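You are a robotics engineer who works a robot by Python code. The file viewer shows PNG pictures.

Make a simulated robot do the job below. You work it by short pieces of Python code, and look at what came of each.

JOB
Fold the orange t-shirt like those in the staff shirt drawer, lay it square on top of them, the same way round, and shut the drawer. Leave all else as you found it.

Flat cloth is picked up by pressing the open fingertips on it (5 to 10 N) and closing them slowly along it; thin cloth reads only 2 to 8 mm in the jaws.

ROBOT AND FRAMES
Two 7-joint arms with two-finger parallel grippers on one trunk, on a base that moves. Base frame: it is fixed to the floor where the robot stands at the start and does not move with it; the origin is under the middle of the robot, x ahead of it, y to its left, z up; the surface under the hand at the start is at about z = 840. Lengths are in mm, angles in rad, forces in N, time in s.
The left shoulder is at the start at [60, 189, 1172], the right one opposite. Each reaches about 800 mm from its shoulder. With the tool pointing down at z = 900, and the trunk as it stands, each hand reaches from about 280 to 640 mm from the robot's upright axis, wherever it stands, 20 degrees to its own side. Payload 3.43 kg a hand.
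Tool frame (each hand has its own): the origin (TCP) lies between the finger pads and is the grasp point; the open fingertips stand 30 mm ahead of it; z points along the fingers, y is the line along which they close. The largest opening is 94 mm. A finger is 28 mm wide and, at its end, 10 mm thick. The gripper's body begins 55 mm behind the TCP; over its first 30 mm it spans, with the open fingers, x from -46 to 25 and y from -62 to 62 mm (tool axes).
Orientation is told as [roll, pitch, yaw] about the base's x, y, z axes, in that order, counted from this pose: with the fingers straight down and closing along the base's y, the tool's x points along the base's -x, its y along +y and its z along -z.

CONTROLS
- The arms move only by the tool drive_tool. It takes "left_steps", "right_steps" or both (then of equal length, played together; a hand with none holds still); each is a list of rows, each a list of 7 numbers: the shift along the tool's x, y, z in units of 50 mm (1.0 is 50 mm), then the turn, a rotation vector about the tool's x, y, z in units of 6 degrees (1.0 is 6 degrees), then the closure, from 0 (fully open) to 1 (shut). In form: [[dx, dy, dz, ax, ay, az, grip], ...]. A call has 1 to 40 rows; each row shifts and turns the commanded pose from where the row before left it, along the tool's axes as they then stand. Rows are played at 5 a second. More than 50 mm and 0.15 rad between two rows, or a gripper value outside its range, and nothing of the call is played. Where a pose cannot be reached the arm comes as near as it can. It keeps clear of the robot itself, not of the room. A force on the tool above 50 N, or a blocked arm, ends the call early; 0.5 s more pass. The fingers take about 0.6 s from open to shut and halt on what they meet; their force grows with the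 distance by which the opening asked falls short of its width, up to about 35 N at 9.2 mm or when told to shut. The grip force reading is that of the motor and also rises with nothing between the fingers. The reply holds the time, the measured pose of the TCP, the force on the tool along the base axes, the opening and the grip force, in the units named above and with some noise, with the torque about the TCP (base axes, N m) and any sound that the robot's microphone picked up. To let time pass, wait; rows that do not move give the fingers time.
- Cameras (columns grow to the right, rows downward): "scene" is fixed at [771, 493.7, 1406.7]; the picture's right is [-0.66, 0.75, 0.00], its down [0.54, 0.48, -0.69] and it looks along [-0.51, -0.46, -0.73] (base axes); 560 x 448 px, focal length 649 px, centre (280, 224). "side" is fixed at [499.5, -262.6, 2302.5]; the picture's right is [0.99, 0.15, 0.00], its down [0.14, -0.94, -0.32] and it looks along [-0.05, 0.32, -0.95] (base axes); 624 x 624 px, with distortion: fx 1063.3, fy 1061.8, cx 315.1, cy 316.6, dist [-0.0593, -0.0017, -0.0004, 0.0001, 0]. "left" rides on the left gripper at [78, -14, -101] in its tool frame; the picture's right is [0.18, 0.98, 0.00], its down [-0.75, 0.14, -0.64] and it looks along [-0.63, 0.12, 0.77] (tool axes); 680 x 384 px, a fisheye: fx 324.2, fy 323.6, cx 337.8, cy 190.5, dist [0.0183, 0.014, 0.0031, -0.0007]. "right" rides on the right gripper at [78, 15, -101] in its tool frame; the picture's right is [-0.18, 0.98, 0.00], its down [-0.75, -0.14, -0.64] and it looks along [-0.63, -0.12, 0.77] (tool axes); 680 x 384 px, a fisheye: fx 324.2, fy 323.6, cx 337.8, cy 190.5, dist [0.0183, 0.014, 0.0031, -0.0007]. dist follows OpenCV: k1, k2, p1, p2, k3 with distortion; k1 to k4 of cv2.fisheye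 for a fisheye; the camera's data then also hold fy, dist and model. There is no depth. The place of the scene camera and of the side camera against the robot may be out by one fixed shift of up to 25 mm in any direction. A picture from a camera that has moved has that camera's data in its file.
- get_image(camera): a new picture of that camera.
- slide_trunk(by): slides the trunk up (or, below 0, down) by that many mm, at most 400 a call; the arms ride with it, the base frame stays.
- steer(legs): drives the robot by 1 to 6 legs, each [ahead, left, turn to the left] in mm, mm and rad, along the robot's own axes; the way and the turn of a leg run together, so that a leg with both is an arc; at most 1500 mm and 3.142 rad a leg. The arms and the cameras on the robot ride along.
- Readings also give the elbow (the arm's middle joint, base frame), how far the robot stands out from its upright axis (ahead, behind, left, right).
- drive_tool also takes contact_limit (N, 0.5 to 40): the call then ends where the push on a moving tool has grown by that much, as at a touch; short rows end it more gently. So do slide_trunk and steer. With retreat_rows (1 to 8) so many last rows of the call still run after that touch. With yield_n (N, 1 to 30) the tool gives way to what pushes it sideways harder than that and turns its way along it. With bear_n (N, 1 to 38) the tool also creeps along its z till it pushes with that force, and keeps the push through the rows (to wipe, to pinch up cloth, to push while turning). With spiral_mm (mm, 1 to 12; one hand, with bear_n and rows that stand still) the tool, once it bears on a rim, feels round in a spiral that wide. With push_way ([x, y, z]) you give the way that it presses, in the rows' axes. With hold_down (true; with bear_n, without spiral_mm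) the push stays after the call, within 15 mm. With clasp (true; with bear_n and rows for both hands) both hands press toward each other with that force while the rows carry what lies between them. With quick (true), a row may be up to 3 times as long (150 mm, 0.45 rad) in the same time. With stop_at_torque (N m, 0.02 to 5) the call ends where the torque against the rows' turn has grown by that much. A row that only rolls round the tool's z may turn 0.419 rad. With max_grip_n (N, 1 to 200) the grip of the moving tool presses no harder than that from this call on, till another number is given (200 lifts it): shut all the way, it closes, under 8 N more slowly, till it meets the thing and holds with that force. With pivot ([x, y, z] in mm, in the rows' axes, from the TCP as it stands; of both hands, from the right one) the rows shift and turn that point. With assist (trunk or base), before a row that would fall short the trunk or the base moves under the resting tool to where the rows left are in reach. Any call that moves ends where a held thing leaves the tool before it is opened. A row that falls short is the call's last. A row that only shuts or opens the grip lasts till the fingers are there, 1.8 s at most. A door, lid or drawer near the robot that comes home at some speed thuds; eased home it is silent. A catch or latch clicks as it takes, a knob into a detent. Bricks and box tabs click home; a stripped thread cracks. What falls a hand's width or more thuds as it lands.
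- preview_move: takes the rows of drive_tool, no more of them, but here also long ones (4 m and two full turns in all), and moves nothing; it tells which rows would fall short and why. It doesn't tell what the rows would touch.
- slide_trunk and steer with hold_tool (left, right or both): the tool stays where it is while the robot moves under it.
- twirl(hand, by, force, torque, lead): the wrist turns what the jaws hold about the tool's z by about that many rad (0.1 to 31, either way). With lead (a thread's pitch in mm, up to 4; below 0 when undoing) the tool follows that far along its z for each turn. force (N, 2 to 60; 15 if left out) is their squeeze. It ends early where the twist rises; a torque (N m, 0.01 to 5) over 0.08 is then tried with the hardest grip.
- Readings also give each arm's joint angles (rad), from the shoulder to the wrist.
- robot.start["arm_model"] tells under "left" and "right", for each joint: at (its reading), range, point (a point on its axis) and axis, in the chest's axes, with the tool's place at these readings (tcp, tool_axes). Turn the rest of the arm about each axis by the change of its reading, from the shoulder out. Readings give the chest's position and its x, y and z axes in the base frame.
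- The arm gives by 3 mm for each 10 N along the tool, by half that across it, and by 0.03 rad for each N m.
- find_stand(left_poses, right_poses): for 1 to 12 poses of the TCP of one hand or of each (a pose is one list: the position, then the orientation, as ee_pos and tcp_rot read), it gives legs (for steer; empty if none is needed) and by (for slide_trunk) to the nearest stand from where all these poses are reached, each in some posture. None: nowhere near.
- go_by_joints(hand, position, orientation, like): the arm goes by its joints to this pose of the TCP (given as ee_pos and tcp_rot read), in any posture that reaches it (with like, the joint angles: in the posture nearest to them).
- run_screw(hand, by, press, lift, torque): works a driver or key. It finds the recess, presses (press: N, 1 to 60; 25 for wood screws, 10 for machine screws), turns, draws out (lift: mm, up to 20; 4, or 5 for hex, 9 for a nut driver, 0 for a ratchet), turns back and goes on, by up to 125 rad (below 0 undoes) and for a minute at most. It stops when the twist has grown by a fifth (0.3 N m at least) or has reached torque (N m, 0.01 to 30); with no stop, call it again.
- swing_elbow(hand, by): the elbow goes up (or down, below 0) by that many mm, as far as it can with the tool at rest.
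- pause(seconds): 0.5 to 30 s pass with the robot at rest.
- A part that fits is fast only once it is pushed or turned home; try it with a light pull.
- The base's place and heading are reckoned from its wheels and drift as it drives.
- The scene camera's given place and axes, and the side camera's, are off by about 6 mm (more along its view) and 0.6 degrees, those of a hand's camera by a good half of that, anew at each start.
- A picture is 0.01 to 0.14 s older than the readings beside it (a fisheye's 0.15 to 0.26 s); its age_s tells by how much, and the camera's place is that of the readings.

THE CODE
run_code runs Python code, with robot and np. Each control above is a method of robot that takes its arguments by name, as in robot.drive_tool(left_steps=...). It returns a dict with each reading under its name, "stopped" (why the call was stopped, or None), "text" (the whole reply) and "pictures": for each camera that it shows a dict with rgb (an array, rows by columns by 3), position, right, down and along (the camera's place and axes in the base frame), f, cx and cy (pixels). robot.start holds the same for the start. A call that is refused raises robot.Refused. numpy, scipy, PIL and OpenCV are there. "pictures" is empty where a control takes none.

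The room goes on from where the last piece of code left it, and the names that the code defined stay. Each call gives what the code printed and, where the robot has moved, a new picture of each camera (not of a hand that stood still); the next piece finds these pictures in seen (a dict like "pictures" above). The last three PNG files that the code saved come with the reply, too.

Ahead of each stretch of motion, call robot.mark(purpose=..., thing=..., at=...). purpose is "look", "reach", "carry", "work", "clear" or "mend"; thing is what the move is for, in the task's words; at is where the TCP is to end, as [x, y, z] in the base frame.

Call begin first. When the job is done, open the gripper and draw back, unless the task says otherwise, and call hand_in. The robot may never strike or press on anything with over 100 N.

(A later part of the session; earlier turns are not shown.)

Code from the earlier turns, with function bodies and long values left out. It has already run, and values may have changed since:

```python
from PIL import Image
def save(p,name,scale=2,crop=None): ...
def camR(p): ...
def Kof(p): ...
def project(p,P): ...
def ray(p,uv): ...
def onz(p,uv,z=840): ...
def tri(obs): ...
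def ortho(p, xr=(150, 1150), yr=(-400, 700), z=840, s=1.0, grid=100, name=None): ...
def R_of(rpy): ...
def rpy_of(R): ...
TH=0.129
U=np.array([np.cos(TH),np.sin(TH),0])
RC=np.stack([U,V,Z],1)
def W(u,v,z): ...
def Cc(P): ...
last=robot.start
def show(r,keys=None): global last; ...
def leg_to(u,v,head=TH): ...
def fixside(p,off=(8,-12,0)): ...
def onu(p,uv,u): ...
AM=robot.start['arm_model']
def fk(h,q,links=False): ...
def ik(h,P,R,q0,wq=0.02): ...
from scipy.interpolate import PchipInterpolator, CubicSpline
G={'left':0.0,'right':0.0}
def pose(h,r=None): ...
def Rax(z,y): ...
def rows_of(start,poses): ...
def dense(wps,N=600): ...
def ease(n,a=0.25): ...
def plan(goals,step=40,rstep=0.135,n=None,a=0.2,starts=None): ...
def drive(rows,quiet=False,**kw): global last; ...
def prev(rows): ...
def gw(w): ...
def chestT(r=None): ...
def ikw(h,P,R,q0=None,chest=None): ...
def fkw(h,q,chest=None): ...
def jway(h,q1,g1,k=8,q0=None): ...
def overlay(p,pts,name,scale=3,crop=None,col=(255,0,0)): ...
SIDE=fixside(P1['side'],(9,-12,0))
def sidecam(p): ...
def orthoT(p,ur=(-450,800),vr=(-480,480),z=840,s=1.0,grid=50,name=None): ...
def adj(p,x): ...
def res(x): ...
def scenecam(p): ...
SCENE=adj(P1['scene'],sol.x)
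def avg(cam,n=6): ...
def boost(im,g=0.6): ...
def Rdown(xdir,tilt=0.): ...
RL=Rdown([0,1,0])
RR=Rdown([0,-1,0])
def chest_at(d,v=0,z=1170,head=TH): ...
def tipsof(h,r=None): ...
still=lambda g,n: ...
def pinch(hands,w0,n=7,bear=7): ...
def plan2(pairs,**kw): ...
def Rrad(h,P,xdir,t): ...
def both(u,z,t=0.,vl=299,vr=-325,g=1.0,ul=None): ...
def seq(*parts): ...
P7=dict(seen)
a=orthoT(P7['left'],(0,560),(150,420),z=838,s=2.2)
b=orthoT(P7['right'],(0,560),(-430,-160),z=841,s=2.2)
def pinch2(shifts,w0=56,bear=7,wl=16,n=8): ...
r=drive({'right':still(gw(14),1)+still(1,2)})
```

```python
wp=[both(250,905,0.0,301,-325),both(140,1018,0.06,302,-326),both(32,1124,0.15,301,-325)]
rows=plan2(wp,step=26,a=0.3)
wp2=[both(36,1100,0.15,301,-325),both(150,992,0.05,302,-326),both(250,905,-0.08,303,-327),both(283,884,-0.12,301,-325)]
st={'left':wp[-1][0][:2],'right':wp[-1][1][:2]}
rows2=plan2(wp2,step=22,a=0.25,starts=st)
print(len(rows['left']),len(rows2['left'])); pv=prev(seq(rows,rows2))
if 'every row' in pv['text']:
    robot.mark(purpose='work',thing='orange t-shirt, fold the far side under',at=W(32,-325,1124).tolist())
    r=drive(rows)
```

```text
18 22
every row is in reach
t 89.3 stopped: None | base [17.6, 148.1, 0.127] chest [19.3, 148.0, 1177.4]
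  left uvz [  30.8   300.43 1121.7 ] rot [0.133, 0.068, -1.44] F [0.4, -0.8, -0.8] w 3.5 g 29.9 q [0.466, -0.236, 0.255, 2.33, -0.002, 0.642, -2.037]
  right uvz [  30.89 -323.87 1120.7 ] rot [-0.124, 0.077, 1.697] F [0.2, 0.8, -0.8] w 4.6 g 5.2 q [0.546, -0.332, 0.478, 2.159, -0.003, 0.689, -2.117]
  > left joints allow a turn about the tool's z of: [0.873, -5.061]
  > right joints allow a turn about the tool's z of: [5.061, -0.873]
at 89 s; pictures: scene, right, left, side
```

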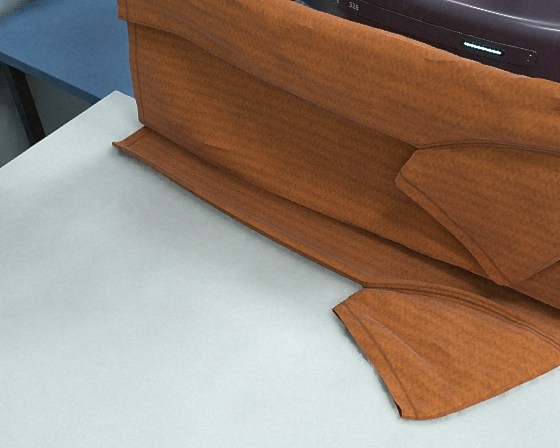

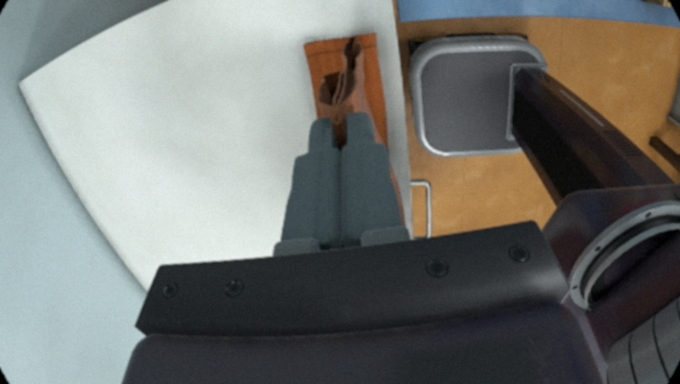

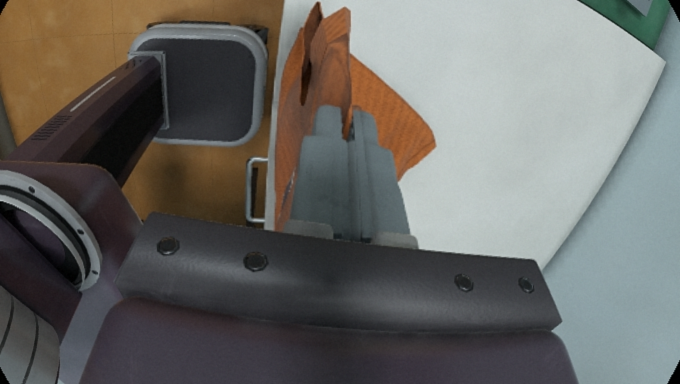

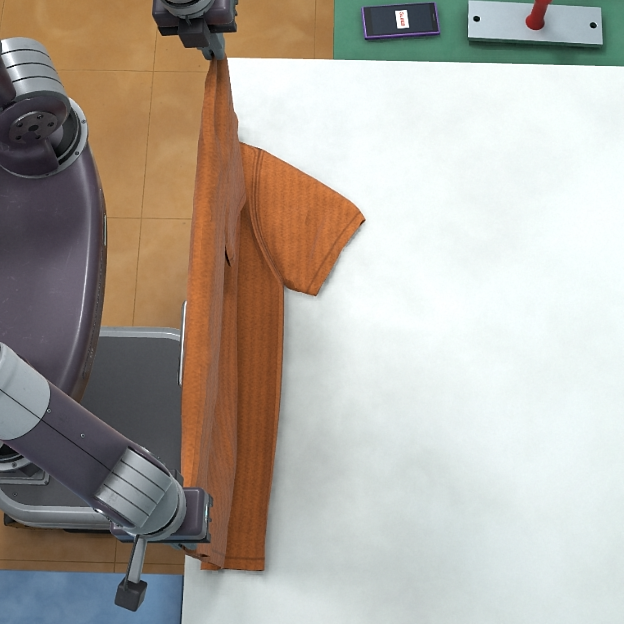

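```python
P8=dict(seen)
save(P8['scene'],'a.png',5,(320,110,560,340))
save(P8['side'],'b.png',6,(170,100,330,320))
save(P8['left'],'c.png',6,(260,0,420,180))
for z in (850,860,870,880,900):
    Xp=onz(SCENE,[(505,287)],z); print(z,Cc(Xp),project(SIDE,Xp))
```

```text
850 [[ 41.54 194.15 850.  ]] [[232.58 200.62]]
860 [[ 50.73 195.1  860.  ]] [[238.28 197.31]]
870 [[ 59.93 196.05 870.  ]] [[244.04 193.97]]
880 [[ 69.13 197.   880.  ]] [[249.87 190.58]]
900 [[ 87.52 198.89 900.  ]] [[261.75 183.69]]
at 89 s; pictures: a.png, b.png, c.png
```

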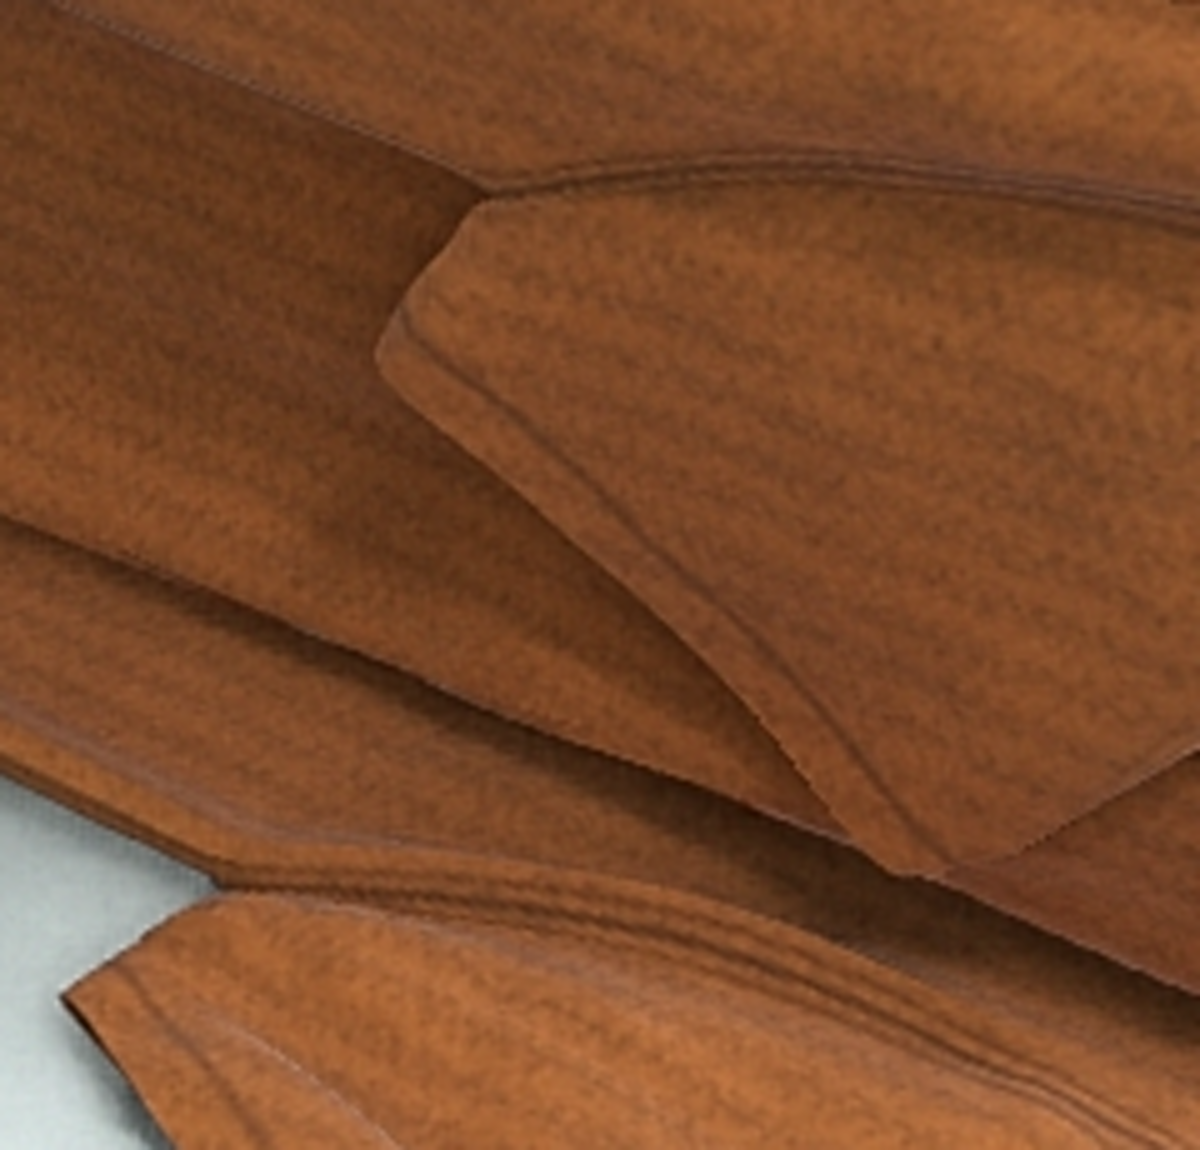

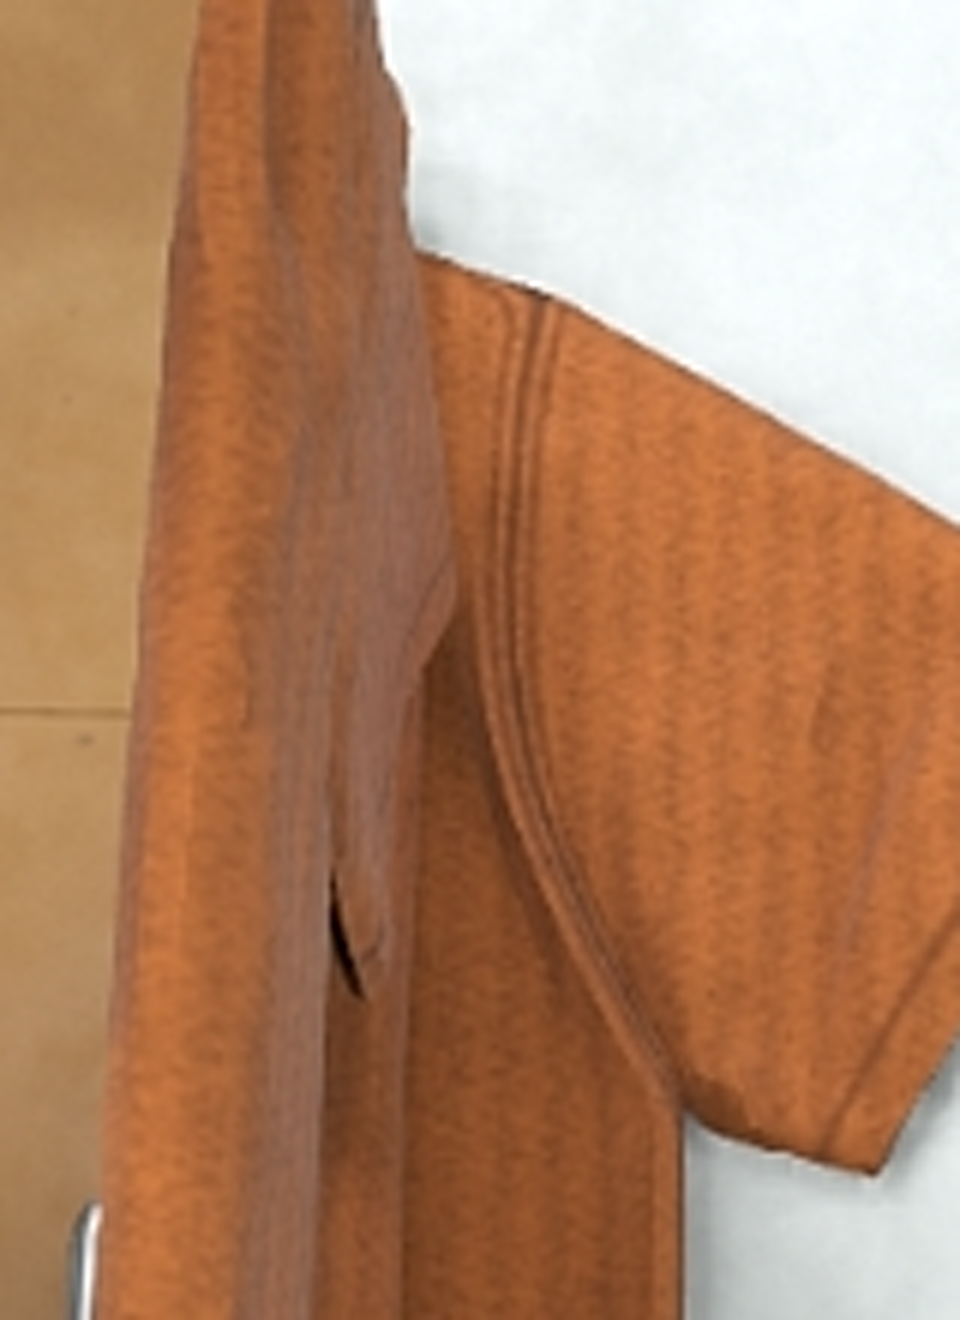

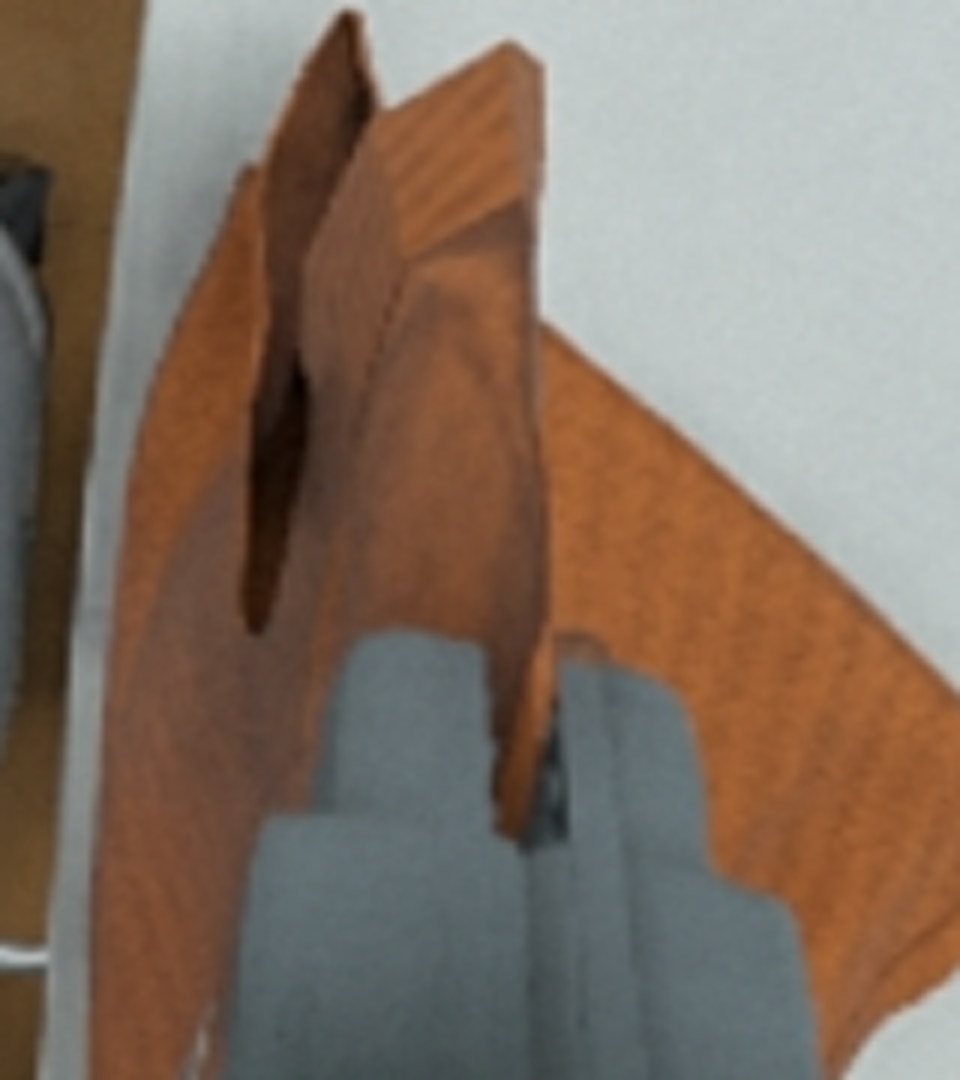

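```python
wp2=[both(44,1100,0.14,301,-325),both(152,994,0.05,302,-326),both(250,908,-0.08,303,-327),both(284,885,-0.12,301,-325)]
rows2=plan2(wp2,step=22,a=0.25)
pv=prev(rows2)
if 'every row' in pv['text']:
    robot.mark(purpose='work',thing='orange t-shirt, fold the far side under',at=W(284,-325,885).tolist())
    r=drive(rows2)
```

```text
every row is in reach
t 95.2 stopped: None | base [17.6, 148.1, 0.127] chest [22.6, 148.3, 1180.1]
  left uvz [284.35 301.53 884.3 ] rot [-0.113, -0.03, -1.442] F [-0.3, -0.5, 0.2] w 3.5 g 29.3 q [0.236, 1.093, 0.175, 1.143, 0.003, 0.846, -1.81]
  right uvz [ 285.5  -326.24  885.4 ] rot [0.117, -0.026, 1.698] F [-0.3, 0.4, 0.3] w 4.6 g 5.3 q [0.279, 1.11, 0.183, 1.08, -0.009, 0.885, -1.845]
  > left joints allow a turn about the tool's z of: [1.222, -4.712]
  > right joints allow a turn about the tool's z of: [4.712, -1.047]
at 95 s; pictures: scene, right, left, side
```

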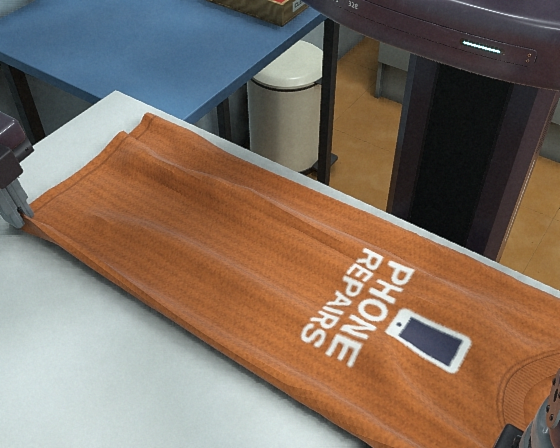

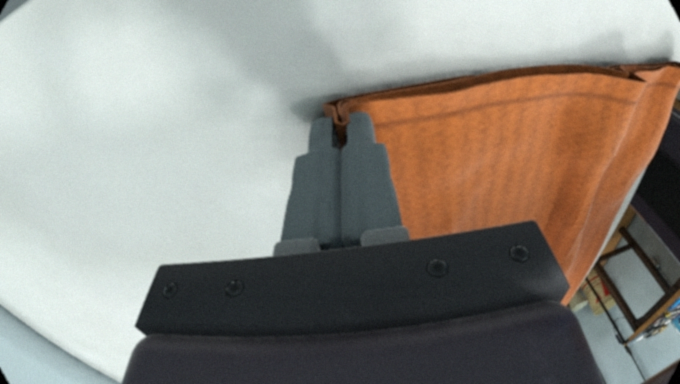

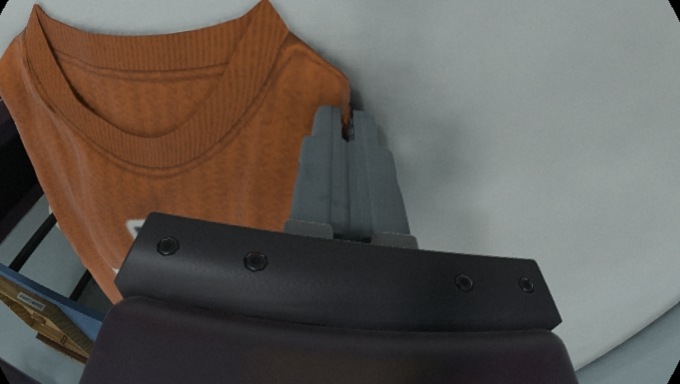

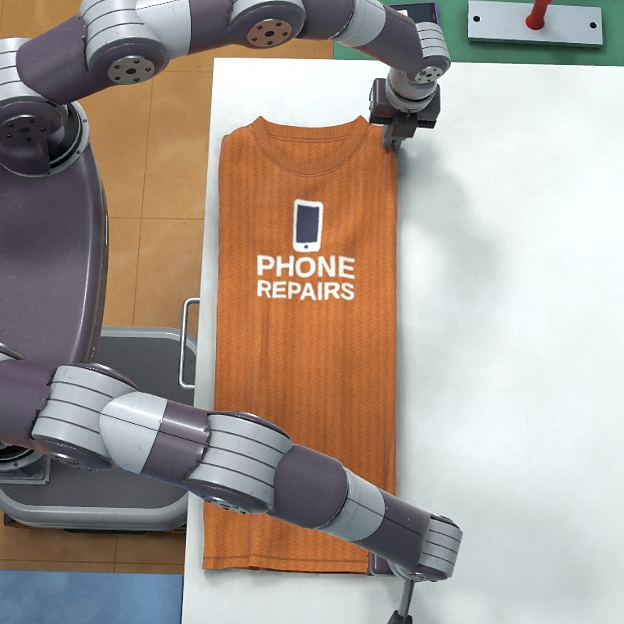

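```python
p1=plan2([both(294,883,-0.12,303,-327)],n=3,a=0)
e=both(294,883,-0.12,303,-327)
op={'left':still(gw(40),1),'right':still(gw(40),1)}
G.update(left=gw(40),right=gw(40))
p2=plan2([both(294,930,-0.05,300,-324,gw(50))],step=25,starts={'left':e[0][:2],'right':e[1][:2]})
rows=seq(p1,op,p2); pv=prev(rows)
if 'every row' in pv['text']:
    robot.mark(purpose='work',thing='orange t-shirt, fold the far side under',at=W(294,-327,883).tolist())
    r=drive(p1,quiet=True)
    robot.mark(purpose='clear',thing='orange t-shirt',at=W(294,-324,930).tolist())
    r=drive(seq(op,p2))
```

```text
every row is in reach
t 98.8 stopped: None | base [17.6, 148.1, 0.127] chest [22.4, 148.3, 1180.1]
  left uvz [293.62 299.92 929.9 ] rot [-0.057, -0.01, -1.442] F [-0.1, -0.2, -0.1] w 49.5 g 0.0 q [0.225, 0.974, 0.173, 1.208, -0.002, 0.841, -1.796]
  right uvz [ 292.56 -323.93  929.8 ] rot [0.047, -0.021, 1.7] F [0.3, 0.4, 0.1] w 49.7 g 0.0 q [0.278, 0.972, 0.199, 1.169, 0.01, 0.85, -1.855]
  > left joints allow a turn about the tool's z of: [1.222, -4.712]
  > right joints allow a turn about the tool's z of: [4.712, -1.047]
at 99 s; pictures: scene, right, left, side
```

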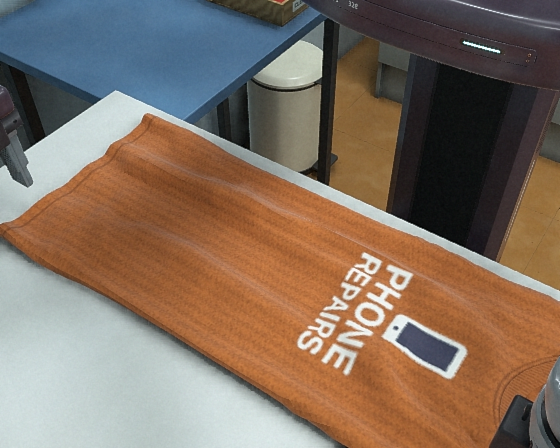

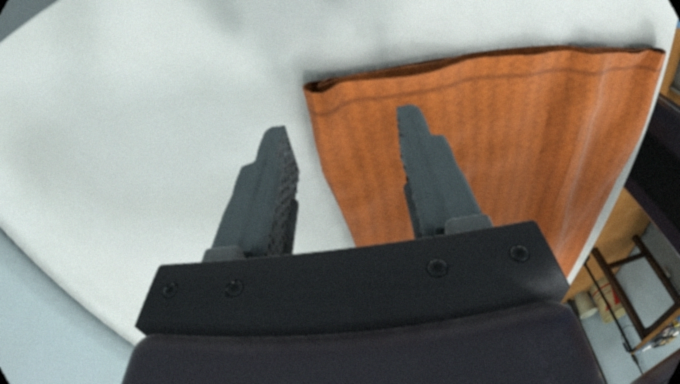

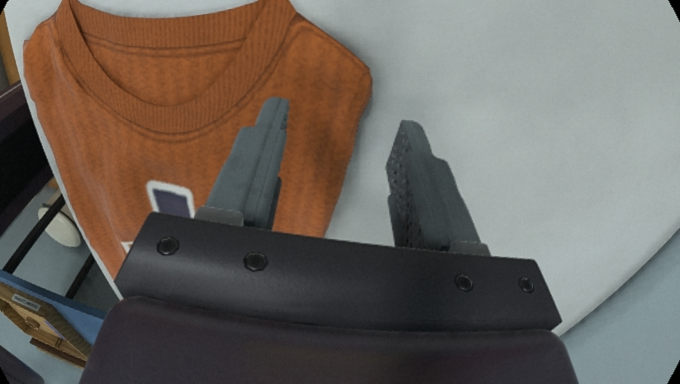

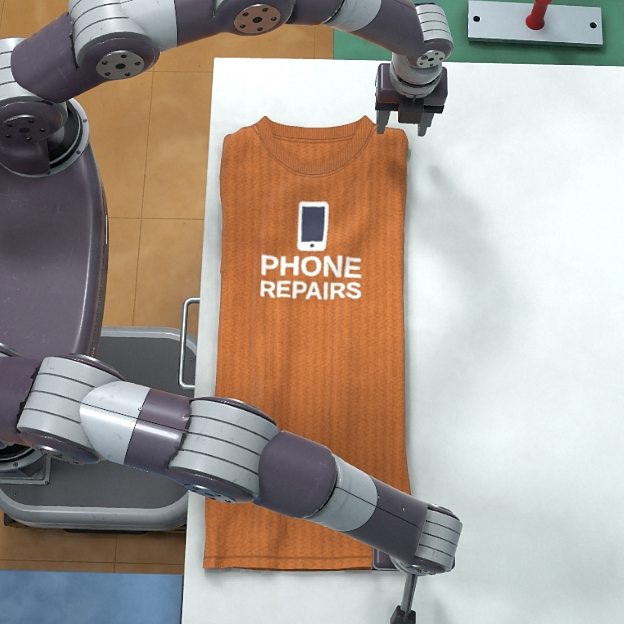

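```python
P9=dict(seen)
a=orthoT(sidecam(P9['side']),(-50,400),(-400,400),z=852,s=1.6)
b=orthoT(scenecam(P9['scene']),(-50,400),(-400,400),z=852,s=1.6)
Image.fromarray(np.hstack([a,b])).save('a.png')
save(P9['right'],'b.png',4,(290,30,680,150))
```

```text
at 99 s; pictures: a.png, b.png
```

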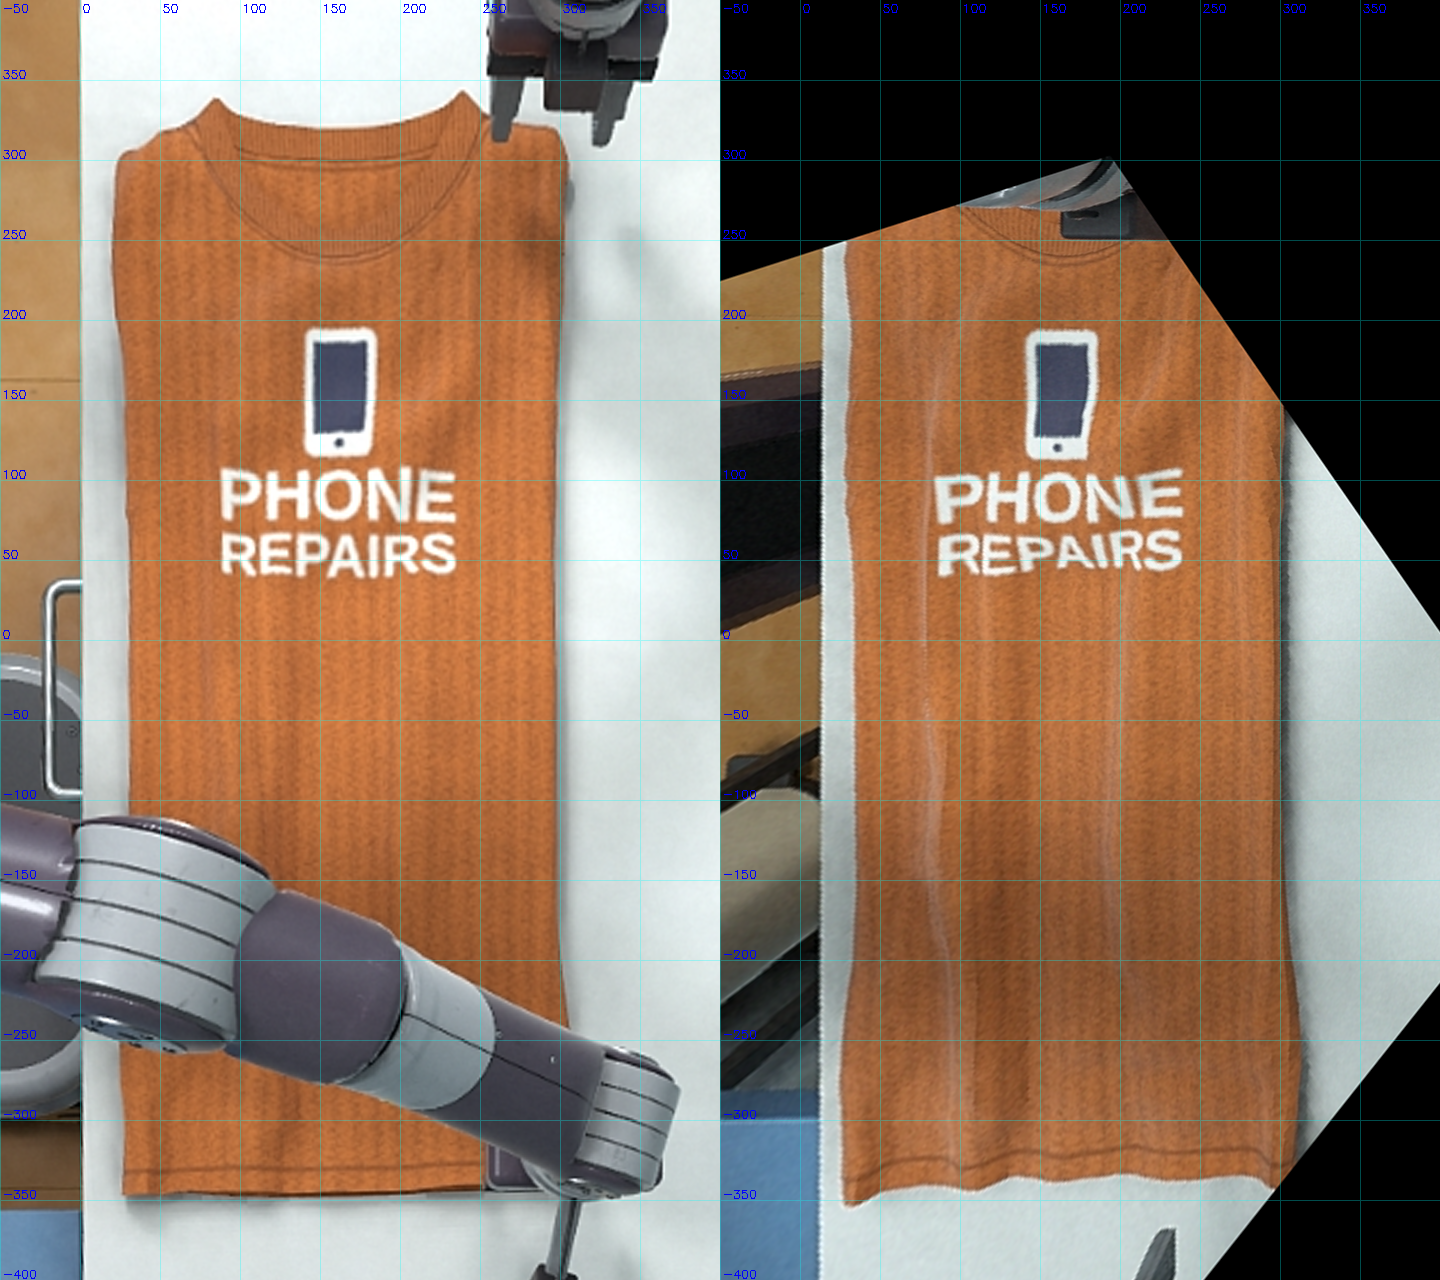

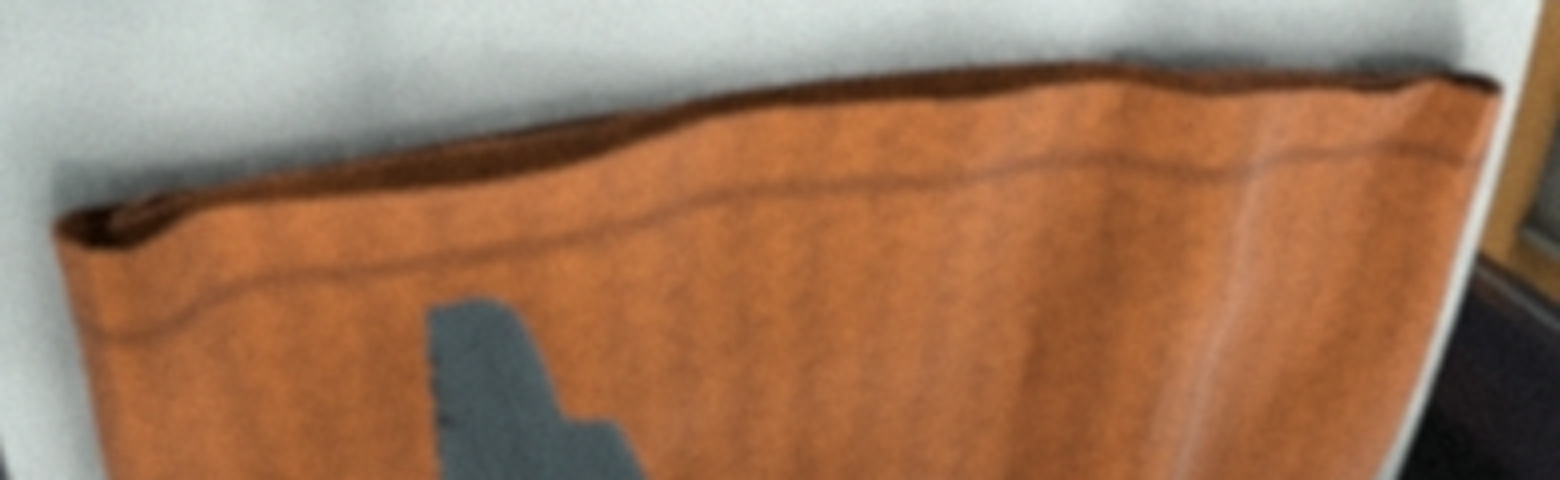

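```python
save(P8['left'],'a.png',6,(90,10,290,180))
save(P8['right'],'b.png',6,(400,10,600,180))
print('robot',Cc(last['chest position']))
for a,b in [((166,54),(509,141)),((168,128),(511,66))]:
    Xp,e=tri([(P8['left'],a),(P8['right'],b)]); print(Cc(Xp),e)
# column front edges in the scene picture, and the chest's lower front edge
for uu in (-360,-340,-320):
    print(uu,onu(SCENE,[(391,200),(412,70),(497,240)],uu))
for uu in (-150,-170,-200):
    print('chest',uu,onu(SCENE,[(440,72),(480,85),(400,57)],uu))
save(P9['scene'],'c.png',4,(280,0,560,270))
```

```text
robot [-247.64    0.16 1180.1 ]
[-339.83  129.81  279.45] [11.2, 11.2]
[-342.94 -121.47  267.18] [3.4, 3.4]
-360 [[-360.   -111.96  506.36]
 [-360.   -113.63  808.64]
 [-360.    109.09  522.09]]
-340 [[-340.   -104.13  526.07]
 [-340.   -105.76  821.77]
 [-340.    112.1   541.46]]
-320 [[-320.    -96.29  545.79]
 [-320.    -97.88  834.89]
 [-320.    115.12  560.84]]
chest -150 [[-150.      6.81  957.02]
 [-150.     60.54  957.8 ]
 [-150.    -50.35  959.02]]
chest -170 [[-170.      0.    944.2 ]
 [-170.     55.25  945.  ]
 [-170.    -58.77  946.25]]
chest -200 [[-200.    -10.2   924.96]
 [-200.     47.33  925.79]
 [-200.    -71.4   927.1 ]]
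at 99 s; pictures: a.png, b.png, c.png
```

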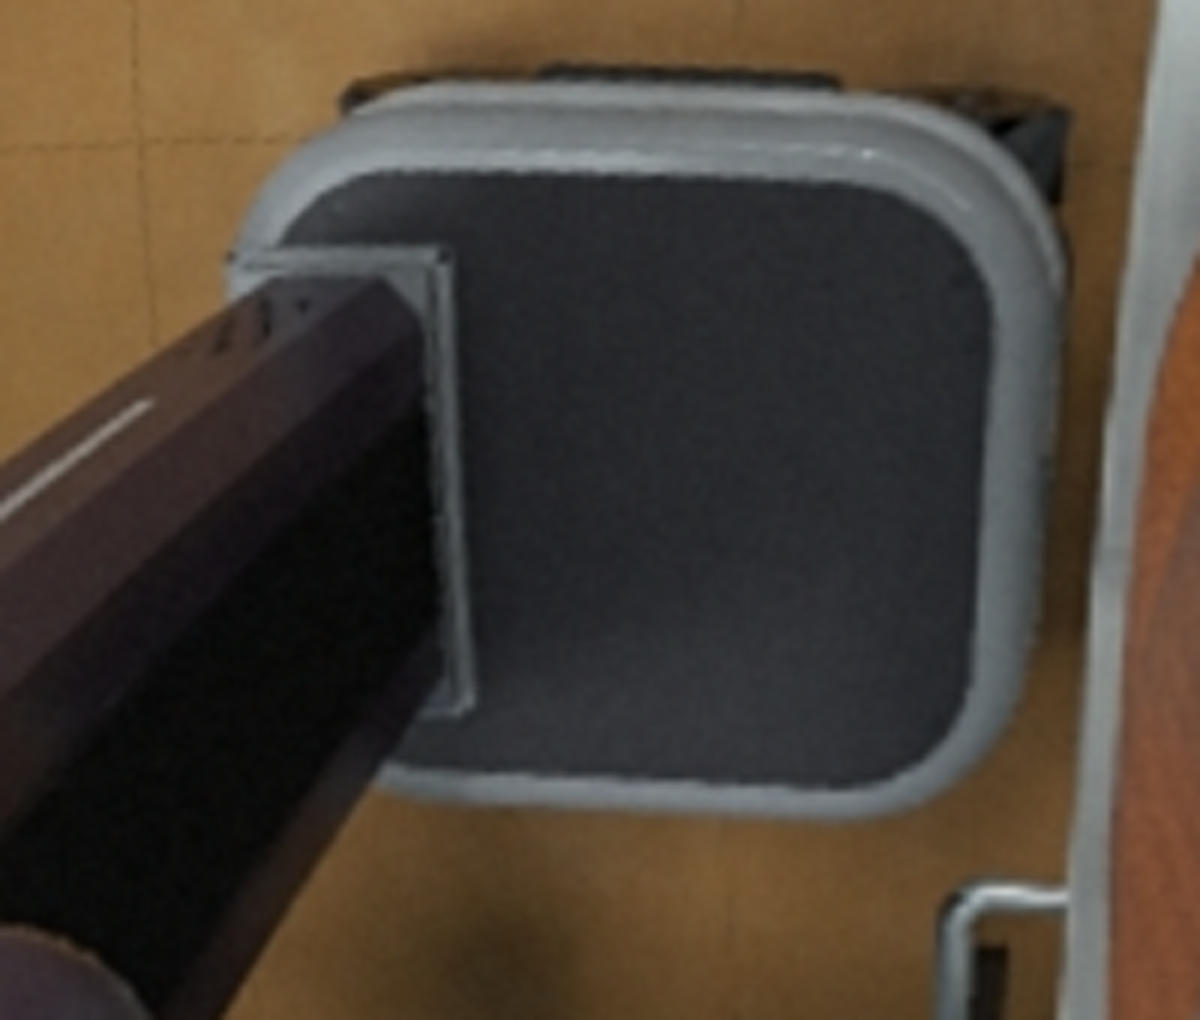

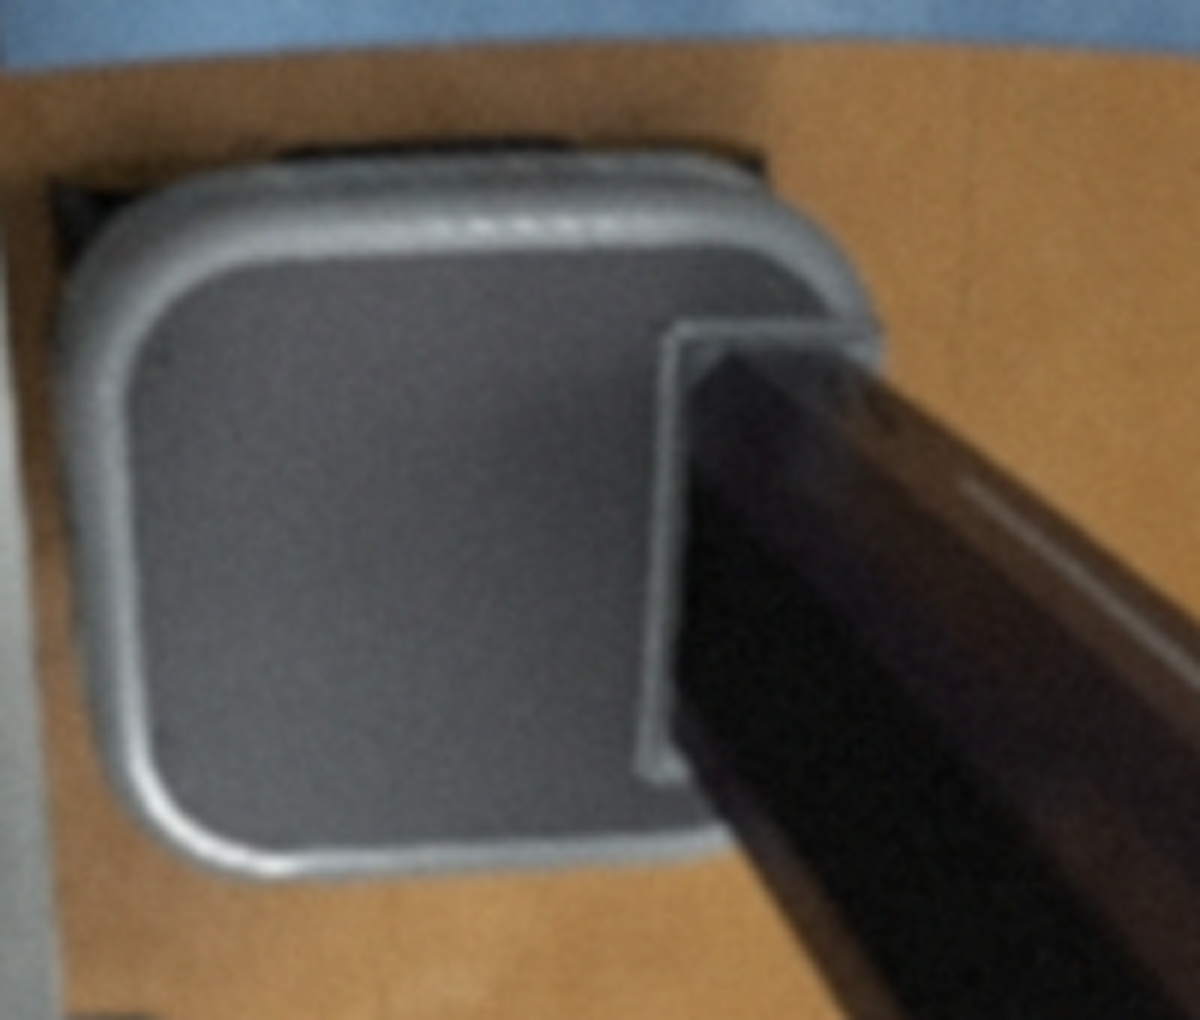

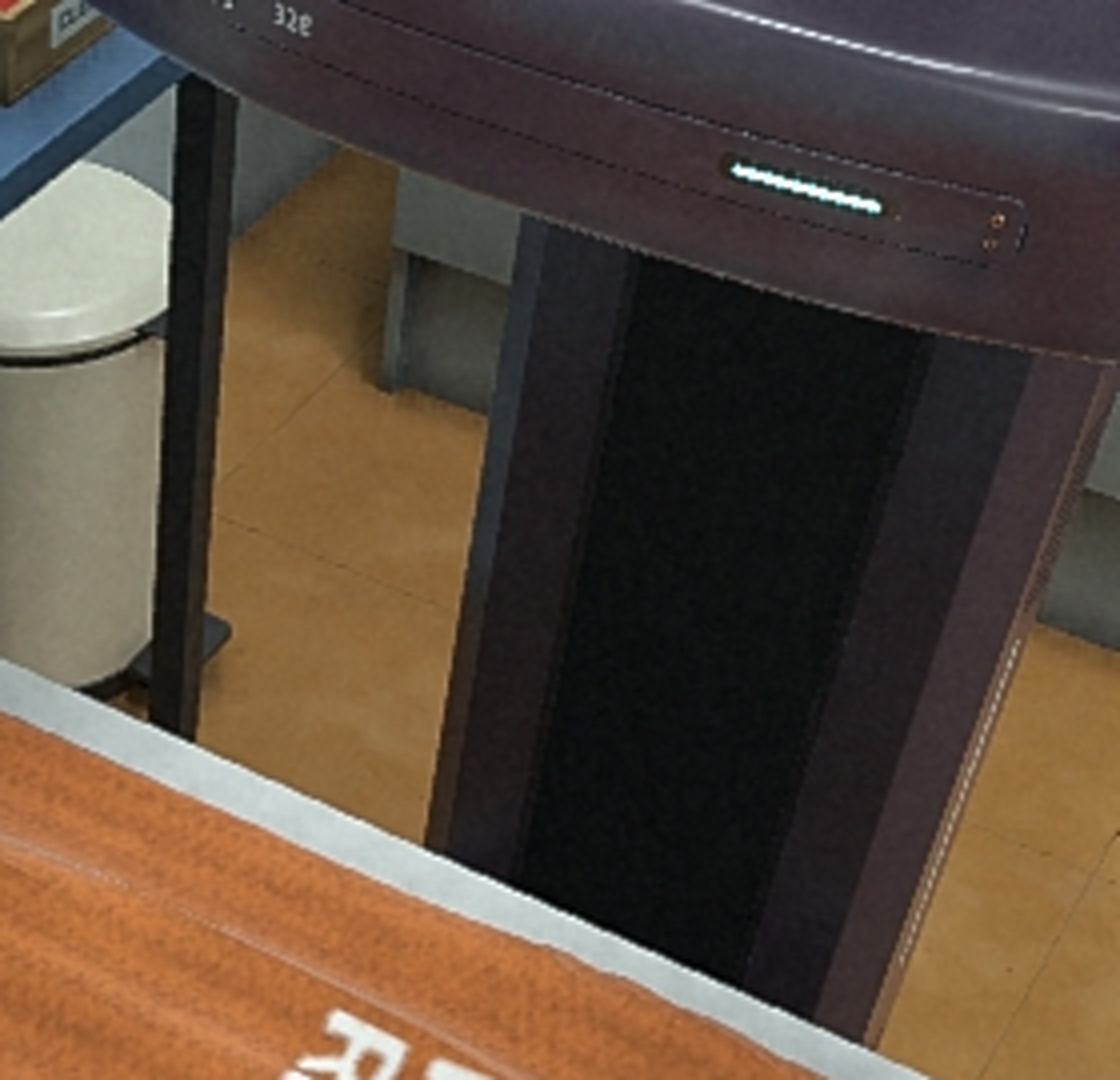

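```python
def colclear(u,v,hd):
    c,s_=np.cos(hd),np.sin(hd)
    pts=[(-105,y) for y in np.linspace(-90,90,19)]+[(-128,-115),(-128,115),(-215,-115),(-215,115)]
    Q=np.array([[u+c*x-s_*y,v+s_*x+c*y] for x,y in pts])
    def dbox(lo,hi): 
        d=np.maximum(np.maximum(np.array(lo)-Q,Q-np.array(hi)),0); return np.linalg.norm(d,axis=1).min()
    return min(dbox((-424,-258),(0,258)),dbox((-462,-72),(-420,78)))
lo,hi=np.array(AM['left']['range']).T
def margin(q): return np.minimum(q-lo,hi-q)
out=[]
for hd in (0,-0.2,-0.4):
  for v in (-60,0,60,120,180):
    d=300
    while colclear(-d,v,hd)<25: d+=5
    for zc in (1200,1260):
      for t in (0,0.12):
        ch=chest_at(d,v,zc,TH+hd)
        ql,e1,e2=ikw('left',W(252,0,872),Rdown([1,0,0],t),np.array([0,1.3,.1,.9,0,.7,-2.8]),ch)
        qr,e3,e4=ikw('right',W(80,0,872),Rdown([-1,0,0],0),np.array([-.3,1,.3,1.3,0,.5,.3]),ch)
        wl=np.linalg.norm(fk('left',ql,True)[2][5]-fk('left',ql,True)[2][1]); wr=np.linalg.norm(fk('right',qr,True)[2][5]-fk('right',qr,True)[2][1])
        if e1<1 and e3<1: print(hd,v,d,zc,t,'L',ql,round(wl),'R',qr,round(wr))
```

```text
0 -60 385 1200 0.12 L [-0.23  1.52 -0.04  0.64 -0.03  0.9  -2.9 ] 582 R [-0.55  1.05  0.27  1.24 -0.    0.58  0.55] 493
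-0.2 -60 405 1200 0.12 L [-0.01  1.37  0.06  0.82 -0.03  0.77 -2.91] 563 R [-0.71  1.27  0.12  0.95  0.    0.8   0.51] 546
-0.2 -60 405 1260 0.12 L [-0.01  1.6   0.    0.65 -0.03  0.78 -2.91] 579 R [-0.71  1.47  0.08  0.82  0.    0.78  0.51] 562
-0.2 0 400 1200 0.12 L [-0.11  1.45  0.01  0.73 -0.05  0.84 -2.8 ] 573 R [-0.61  1.14  0.21  1.13  0.    0.67  0.41] 516
-0.2 0 400 1260 0.12 L [-0.11  1.72 -0.09  0.51 -0.05  0.89 -2.8 ] 589 R [-0.61  1.31  0.2   1.01  0.    0.63  0.41] 533
-0.2 60 385 1200 0.12 L [-0.22  1.51 -0.03  0.65 -0.06  0.9  -2.68] 581 R [-0.5   1.02  0.3   1.29 -0.    0.54  0.3 ] 482
-0.4 0 410 1200 0 L [ 0.13  1.41  0.03  0.78  0.    0.92 -2.87] 569 R [-0.77  1.35  0.07  0.85  0.    0.87  0.37] 560
-0.4 0 410 1200 0.12 L [ 0.11  1.28  0.13  0.95 -0.05  0.68 -2.82] 546 R [-0.77  1.35  0.07  0.85  0.    0.87  0.37] 560
-0.4 0 410 1260 0 L [ 0.13  1.65 -0.05  0.59  0.    0.95 -2.87] 585 R [-0.77  1.57  0.01  0.69  0.    0.87  0.37] 577
-0.4 0 410 1260 0.12 L [ 0.11  1.47  0.1   0.8  -0.05  0.67 -2.81] 563 R [-0.77  1.57  0.01  0.69  0.    0.87  0.37] 577
-0.4 60 390 1200 0 L [ 0.01  1.42  0.03  0.77  0.    0.93 -2.75] 569 R [-0.67  1.17  0.19  1.09  0.    0.7   0.27] 523
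-0.4 60 390 1200 0.12 L [-0.01  1.28  0.12  0.93 -0.07  0.69 -2.68] 548 R [-0.67  1.17  0.19  1.09  0.    0.7   0.27] 523
-0.4 60 390 1260 0 L [ 0.01  1.67 -0.07  0.59  0.    0.95 -2.75] 585 R [-0.67  1.35  0.17  0.96  0.    0.66  0.27] 541
-0.4 60 390 1260 0.12 L [-0.01  1.48  0.09  0.79 -0.07  0.68 -2.68] 564 R [-0.67  1.35  0.17  0.96  0.    0.66  0.27] 541
-0.4 120 390 1200 0.12 L [-0.1   1.44  0.01  0.73 -0.08  0.85 -2.59] 573 R [-0.56  1.12  0.23  1.15 -0.    0.65  0.16] 511
-0.4 120 390 1260 0.12 L [-0.1   1.72 -0.09  0.51 -0.07  0.9  -2.59] 589 R [-0.56  1.29  0.21  1.03 -0.    0.61  0.16] 529
at 99 s; pictures: none, as the robot has not moved
```

```python
robot.mark(purpose='reach',thing='staff shirt drawer handle',at=W(-45,-15,758).tolist())
r=robot.steer(legs=[[-400,0,0]]); show(r)
a=np.radians(30)
RH2=Rax([np.cos(a),0,-np.sin(a)],[-np.sin(a),0,-np.cos(a)])
Pg=W(-43,-10,758); Pp=Pg-RH2[:,2]*55
q1,e1,e2=ikw('right',Pp,RH2,np.array([-0.47,1.2,0.6,1.2,0.5,-0.9,-1.6])); print(q1,e1,e2)
q0=np.array(last['right_joint angles'])
qm,e,_=ikw('right',W(-135,-130,880),Rrad('right',W(-135,-130,880),[0,-1,0],0.35),(q0+q1)/2); print(qm,e)
qs=PchipInterpolator([0,0.55,1],[q0,qm,q1])(np.linspace(0,1,11)[1:])
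wpR=[(*fkw('right',q),gw(50-10*(i+1)/10)) for i,q in enumerate(qs)]; wpR[-1]=(Pp,RH2,gw(40))
for p,r_,g in wpR: print(Cc(p),'tip',Cc(p+r_[:,2]*30),'cam',Cc(p+r_@np.array([78,15,-101])))
rows=plan({'right':wpR})
rr=rows['right']+[[0,0,1.0,0,0,0,1]]+[[*map(float,RH2.T@(-U*30)/50),0,0,0,1] for i in range(11)]
print(len(rows['right'])); pv=prev({'right':rr})
```

```text
t 101.9 stopped: None | base [-389.3, 95.6, 0.131] chest [-384.0, 96.7, 1180.1]
  left uvz [-116.6   302.92  930.5 ] rot [-0.057, -0.01, -1.44] F [-0.4, -0.1, 0.3] w 49.5 g 0.1 q [0.227, 0.972, 0.173, 1.21, -0.002, 0.843, -1.796]
  right uvz [-116.11 -321.43  929.5 ] rot [0.047, -0.021, 1.702] F [0.4, 0.0, -0.1] w 49.7 g 0.0 q [0.278, 0.974, 0.197, 1.168, 0.01, 0.85, -1.855]
[-0.49  1.28  0.56  1.13  0.55 -0.9  -1.67] 3.804205473563358e-05 2.515635450454269e-07
[-0.12  0.7   0.59  1.47 -0.04  0.03 -1.41] 0.0009278119715529611
[-133.46 -287.26  926.72] tip [-134.2  -287.3   896.73] cam [-150.5  -364.09 1028.29]
[-148.83 -252.47  912.59] tip [-148.59 -252.88  882.6 ] cam [-171.85 -327.33 1014.45]
[-159.04 -218.81  895.31] tip [-157.18 -219.31  865.37] cam [-188.13 -293.23  995.94]
[-159.88 -185.36  881.13] tip [-155.52 -185.57  851.45] cam [-195.79 -261.14  978.48]
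[-147.29 -149.75  876.42] tip [-139.32 -149.15  847.5 ] cam [-191.01 -229.12  967.51]
[-121.72 -108.84  883.53] tip [-109.26 -106.71  856.32] cam [-173.81 -194.07  964.35]
[-100.61  -67.08  876.4 ] tip [-84.25 -63.39 851.53] cam [-161.71 -157.18  944.66]
[-86.84 -33.3  853.77] tip [-66.97 -29.19 831.67] cam [-158.35 -124.25  909.66]
[-82.54 -13.68 820.88] tip [-59.41 -10.85 801.99] cam [-165.75 -100.37  866.37]
[-90.63 -10.   785.5 ] tip [-64.65 -10.   770.5 ] cam [-185.6   -88.    823.01]
14
right hand would fall short: row 24, 25, 26 (row 24: the arm would meet the robot's body; short by 9.0 mm and 0.0 rad; the last pose is in reach with the trunk moved by -300.0 mm; with assist the robot looks for a place from which the rows are in reach)
at 102 s; pictures: scene, right, left, side
```

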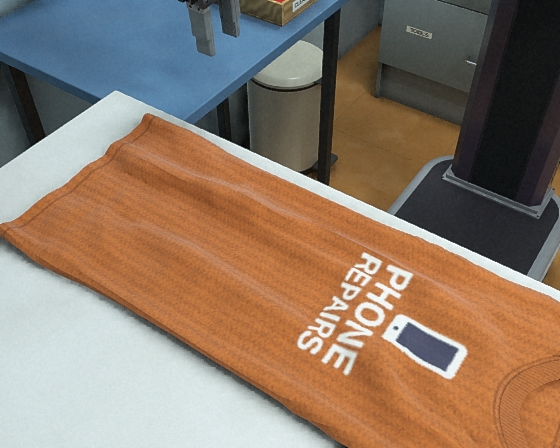

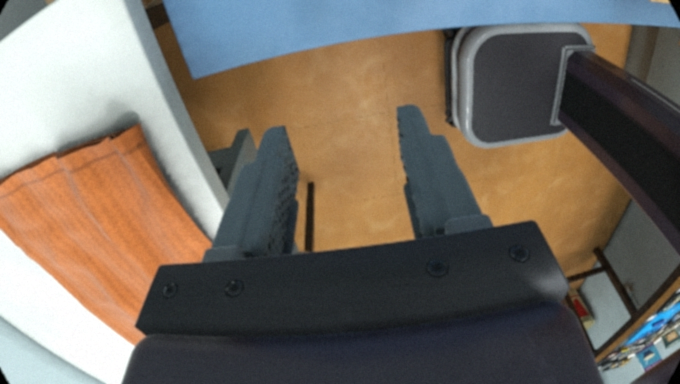

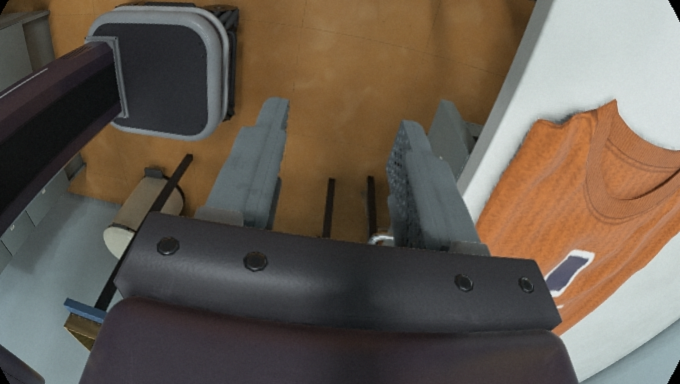

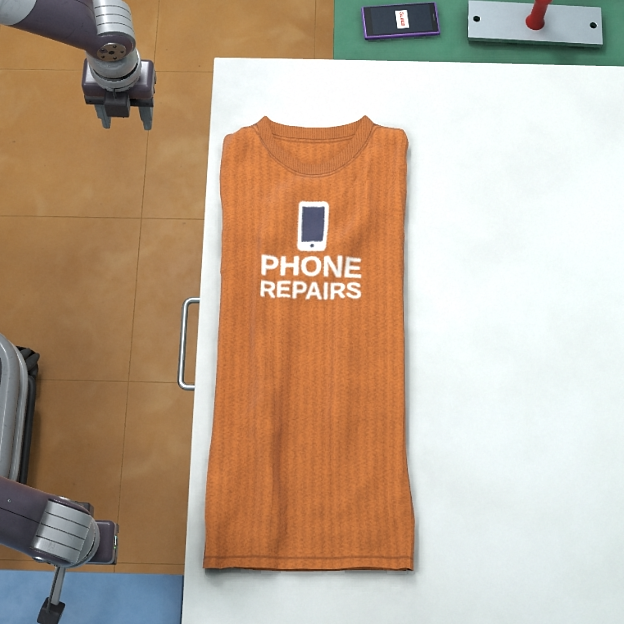

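```python
P10=dict(seen)
r=drive(rows)
Pn=robot.get_image(camera='right')['pictures']['right']; Sn=robot.get_image(camera='side')['pictures']['side']
bar=[W(-34,v,751) for v in range(-66,73,23)]+[W(0,-66,751),W(0,72,751)]
overlay(Pn,tipsof('right')+bar,'a.png',3,(200,0,560,260))
overlay(sidecam(Sn),tipsof('right')+bar,'b.png',6,(60,260,240,420))
```

```text
t 105.7 stopped: None | base [-389.3, 95.6, 0.131] chest [-384.4, 98.1, 1172.2]
  left uvz [-116.67  303.93  930.5 ] rot [-0.057, -0.012, -1.44] F [0.1, 0.1, 0.1] w 49.5 g 0.0 q [0.227, 0.958, 0.169, 1.215, -0.002, 0.855, -1.796]
  right uvz [-90.25 -10.07 784.9 ] rot [-1.05, 0.0, 1.703] F [0.0, 0.6, 0.5] w 40.7 g 0.0 q [-0.487, 1.236, 0.604, 1.133, 0.541, -0.904, -1.67]
  > right joints allow a turn about the tool's z of: [5.061, -1.222]
at 106 s; pictures: scene, right, side, a.png, b.png
```

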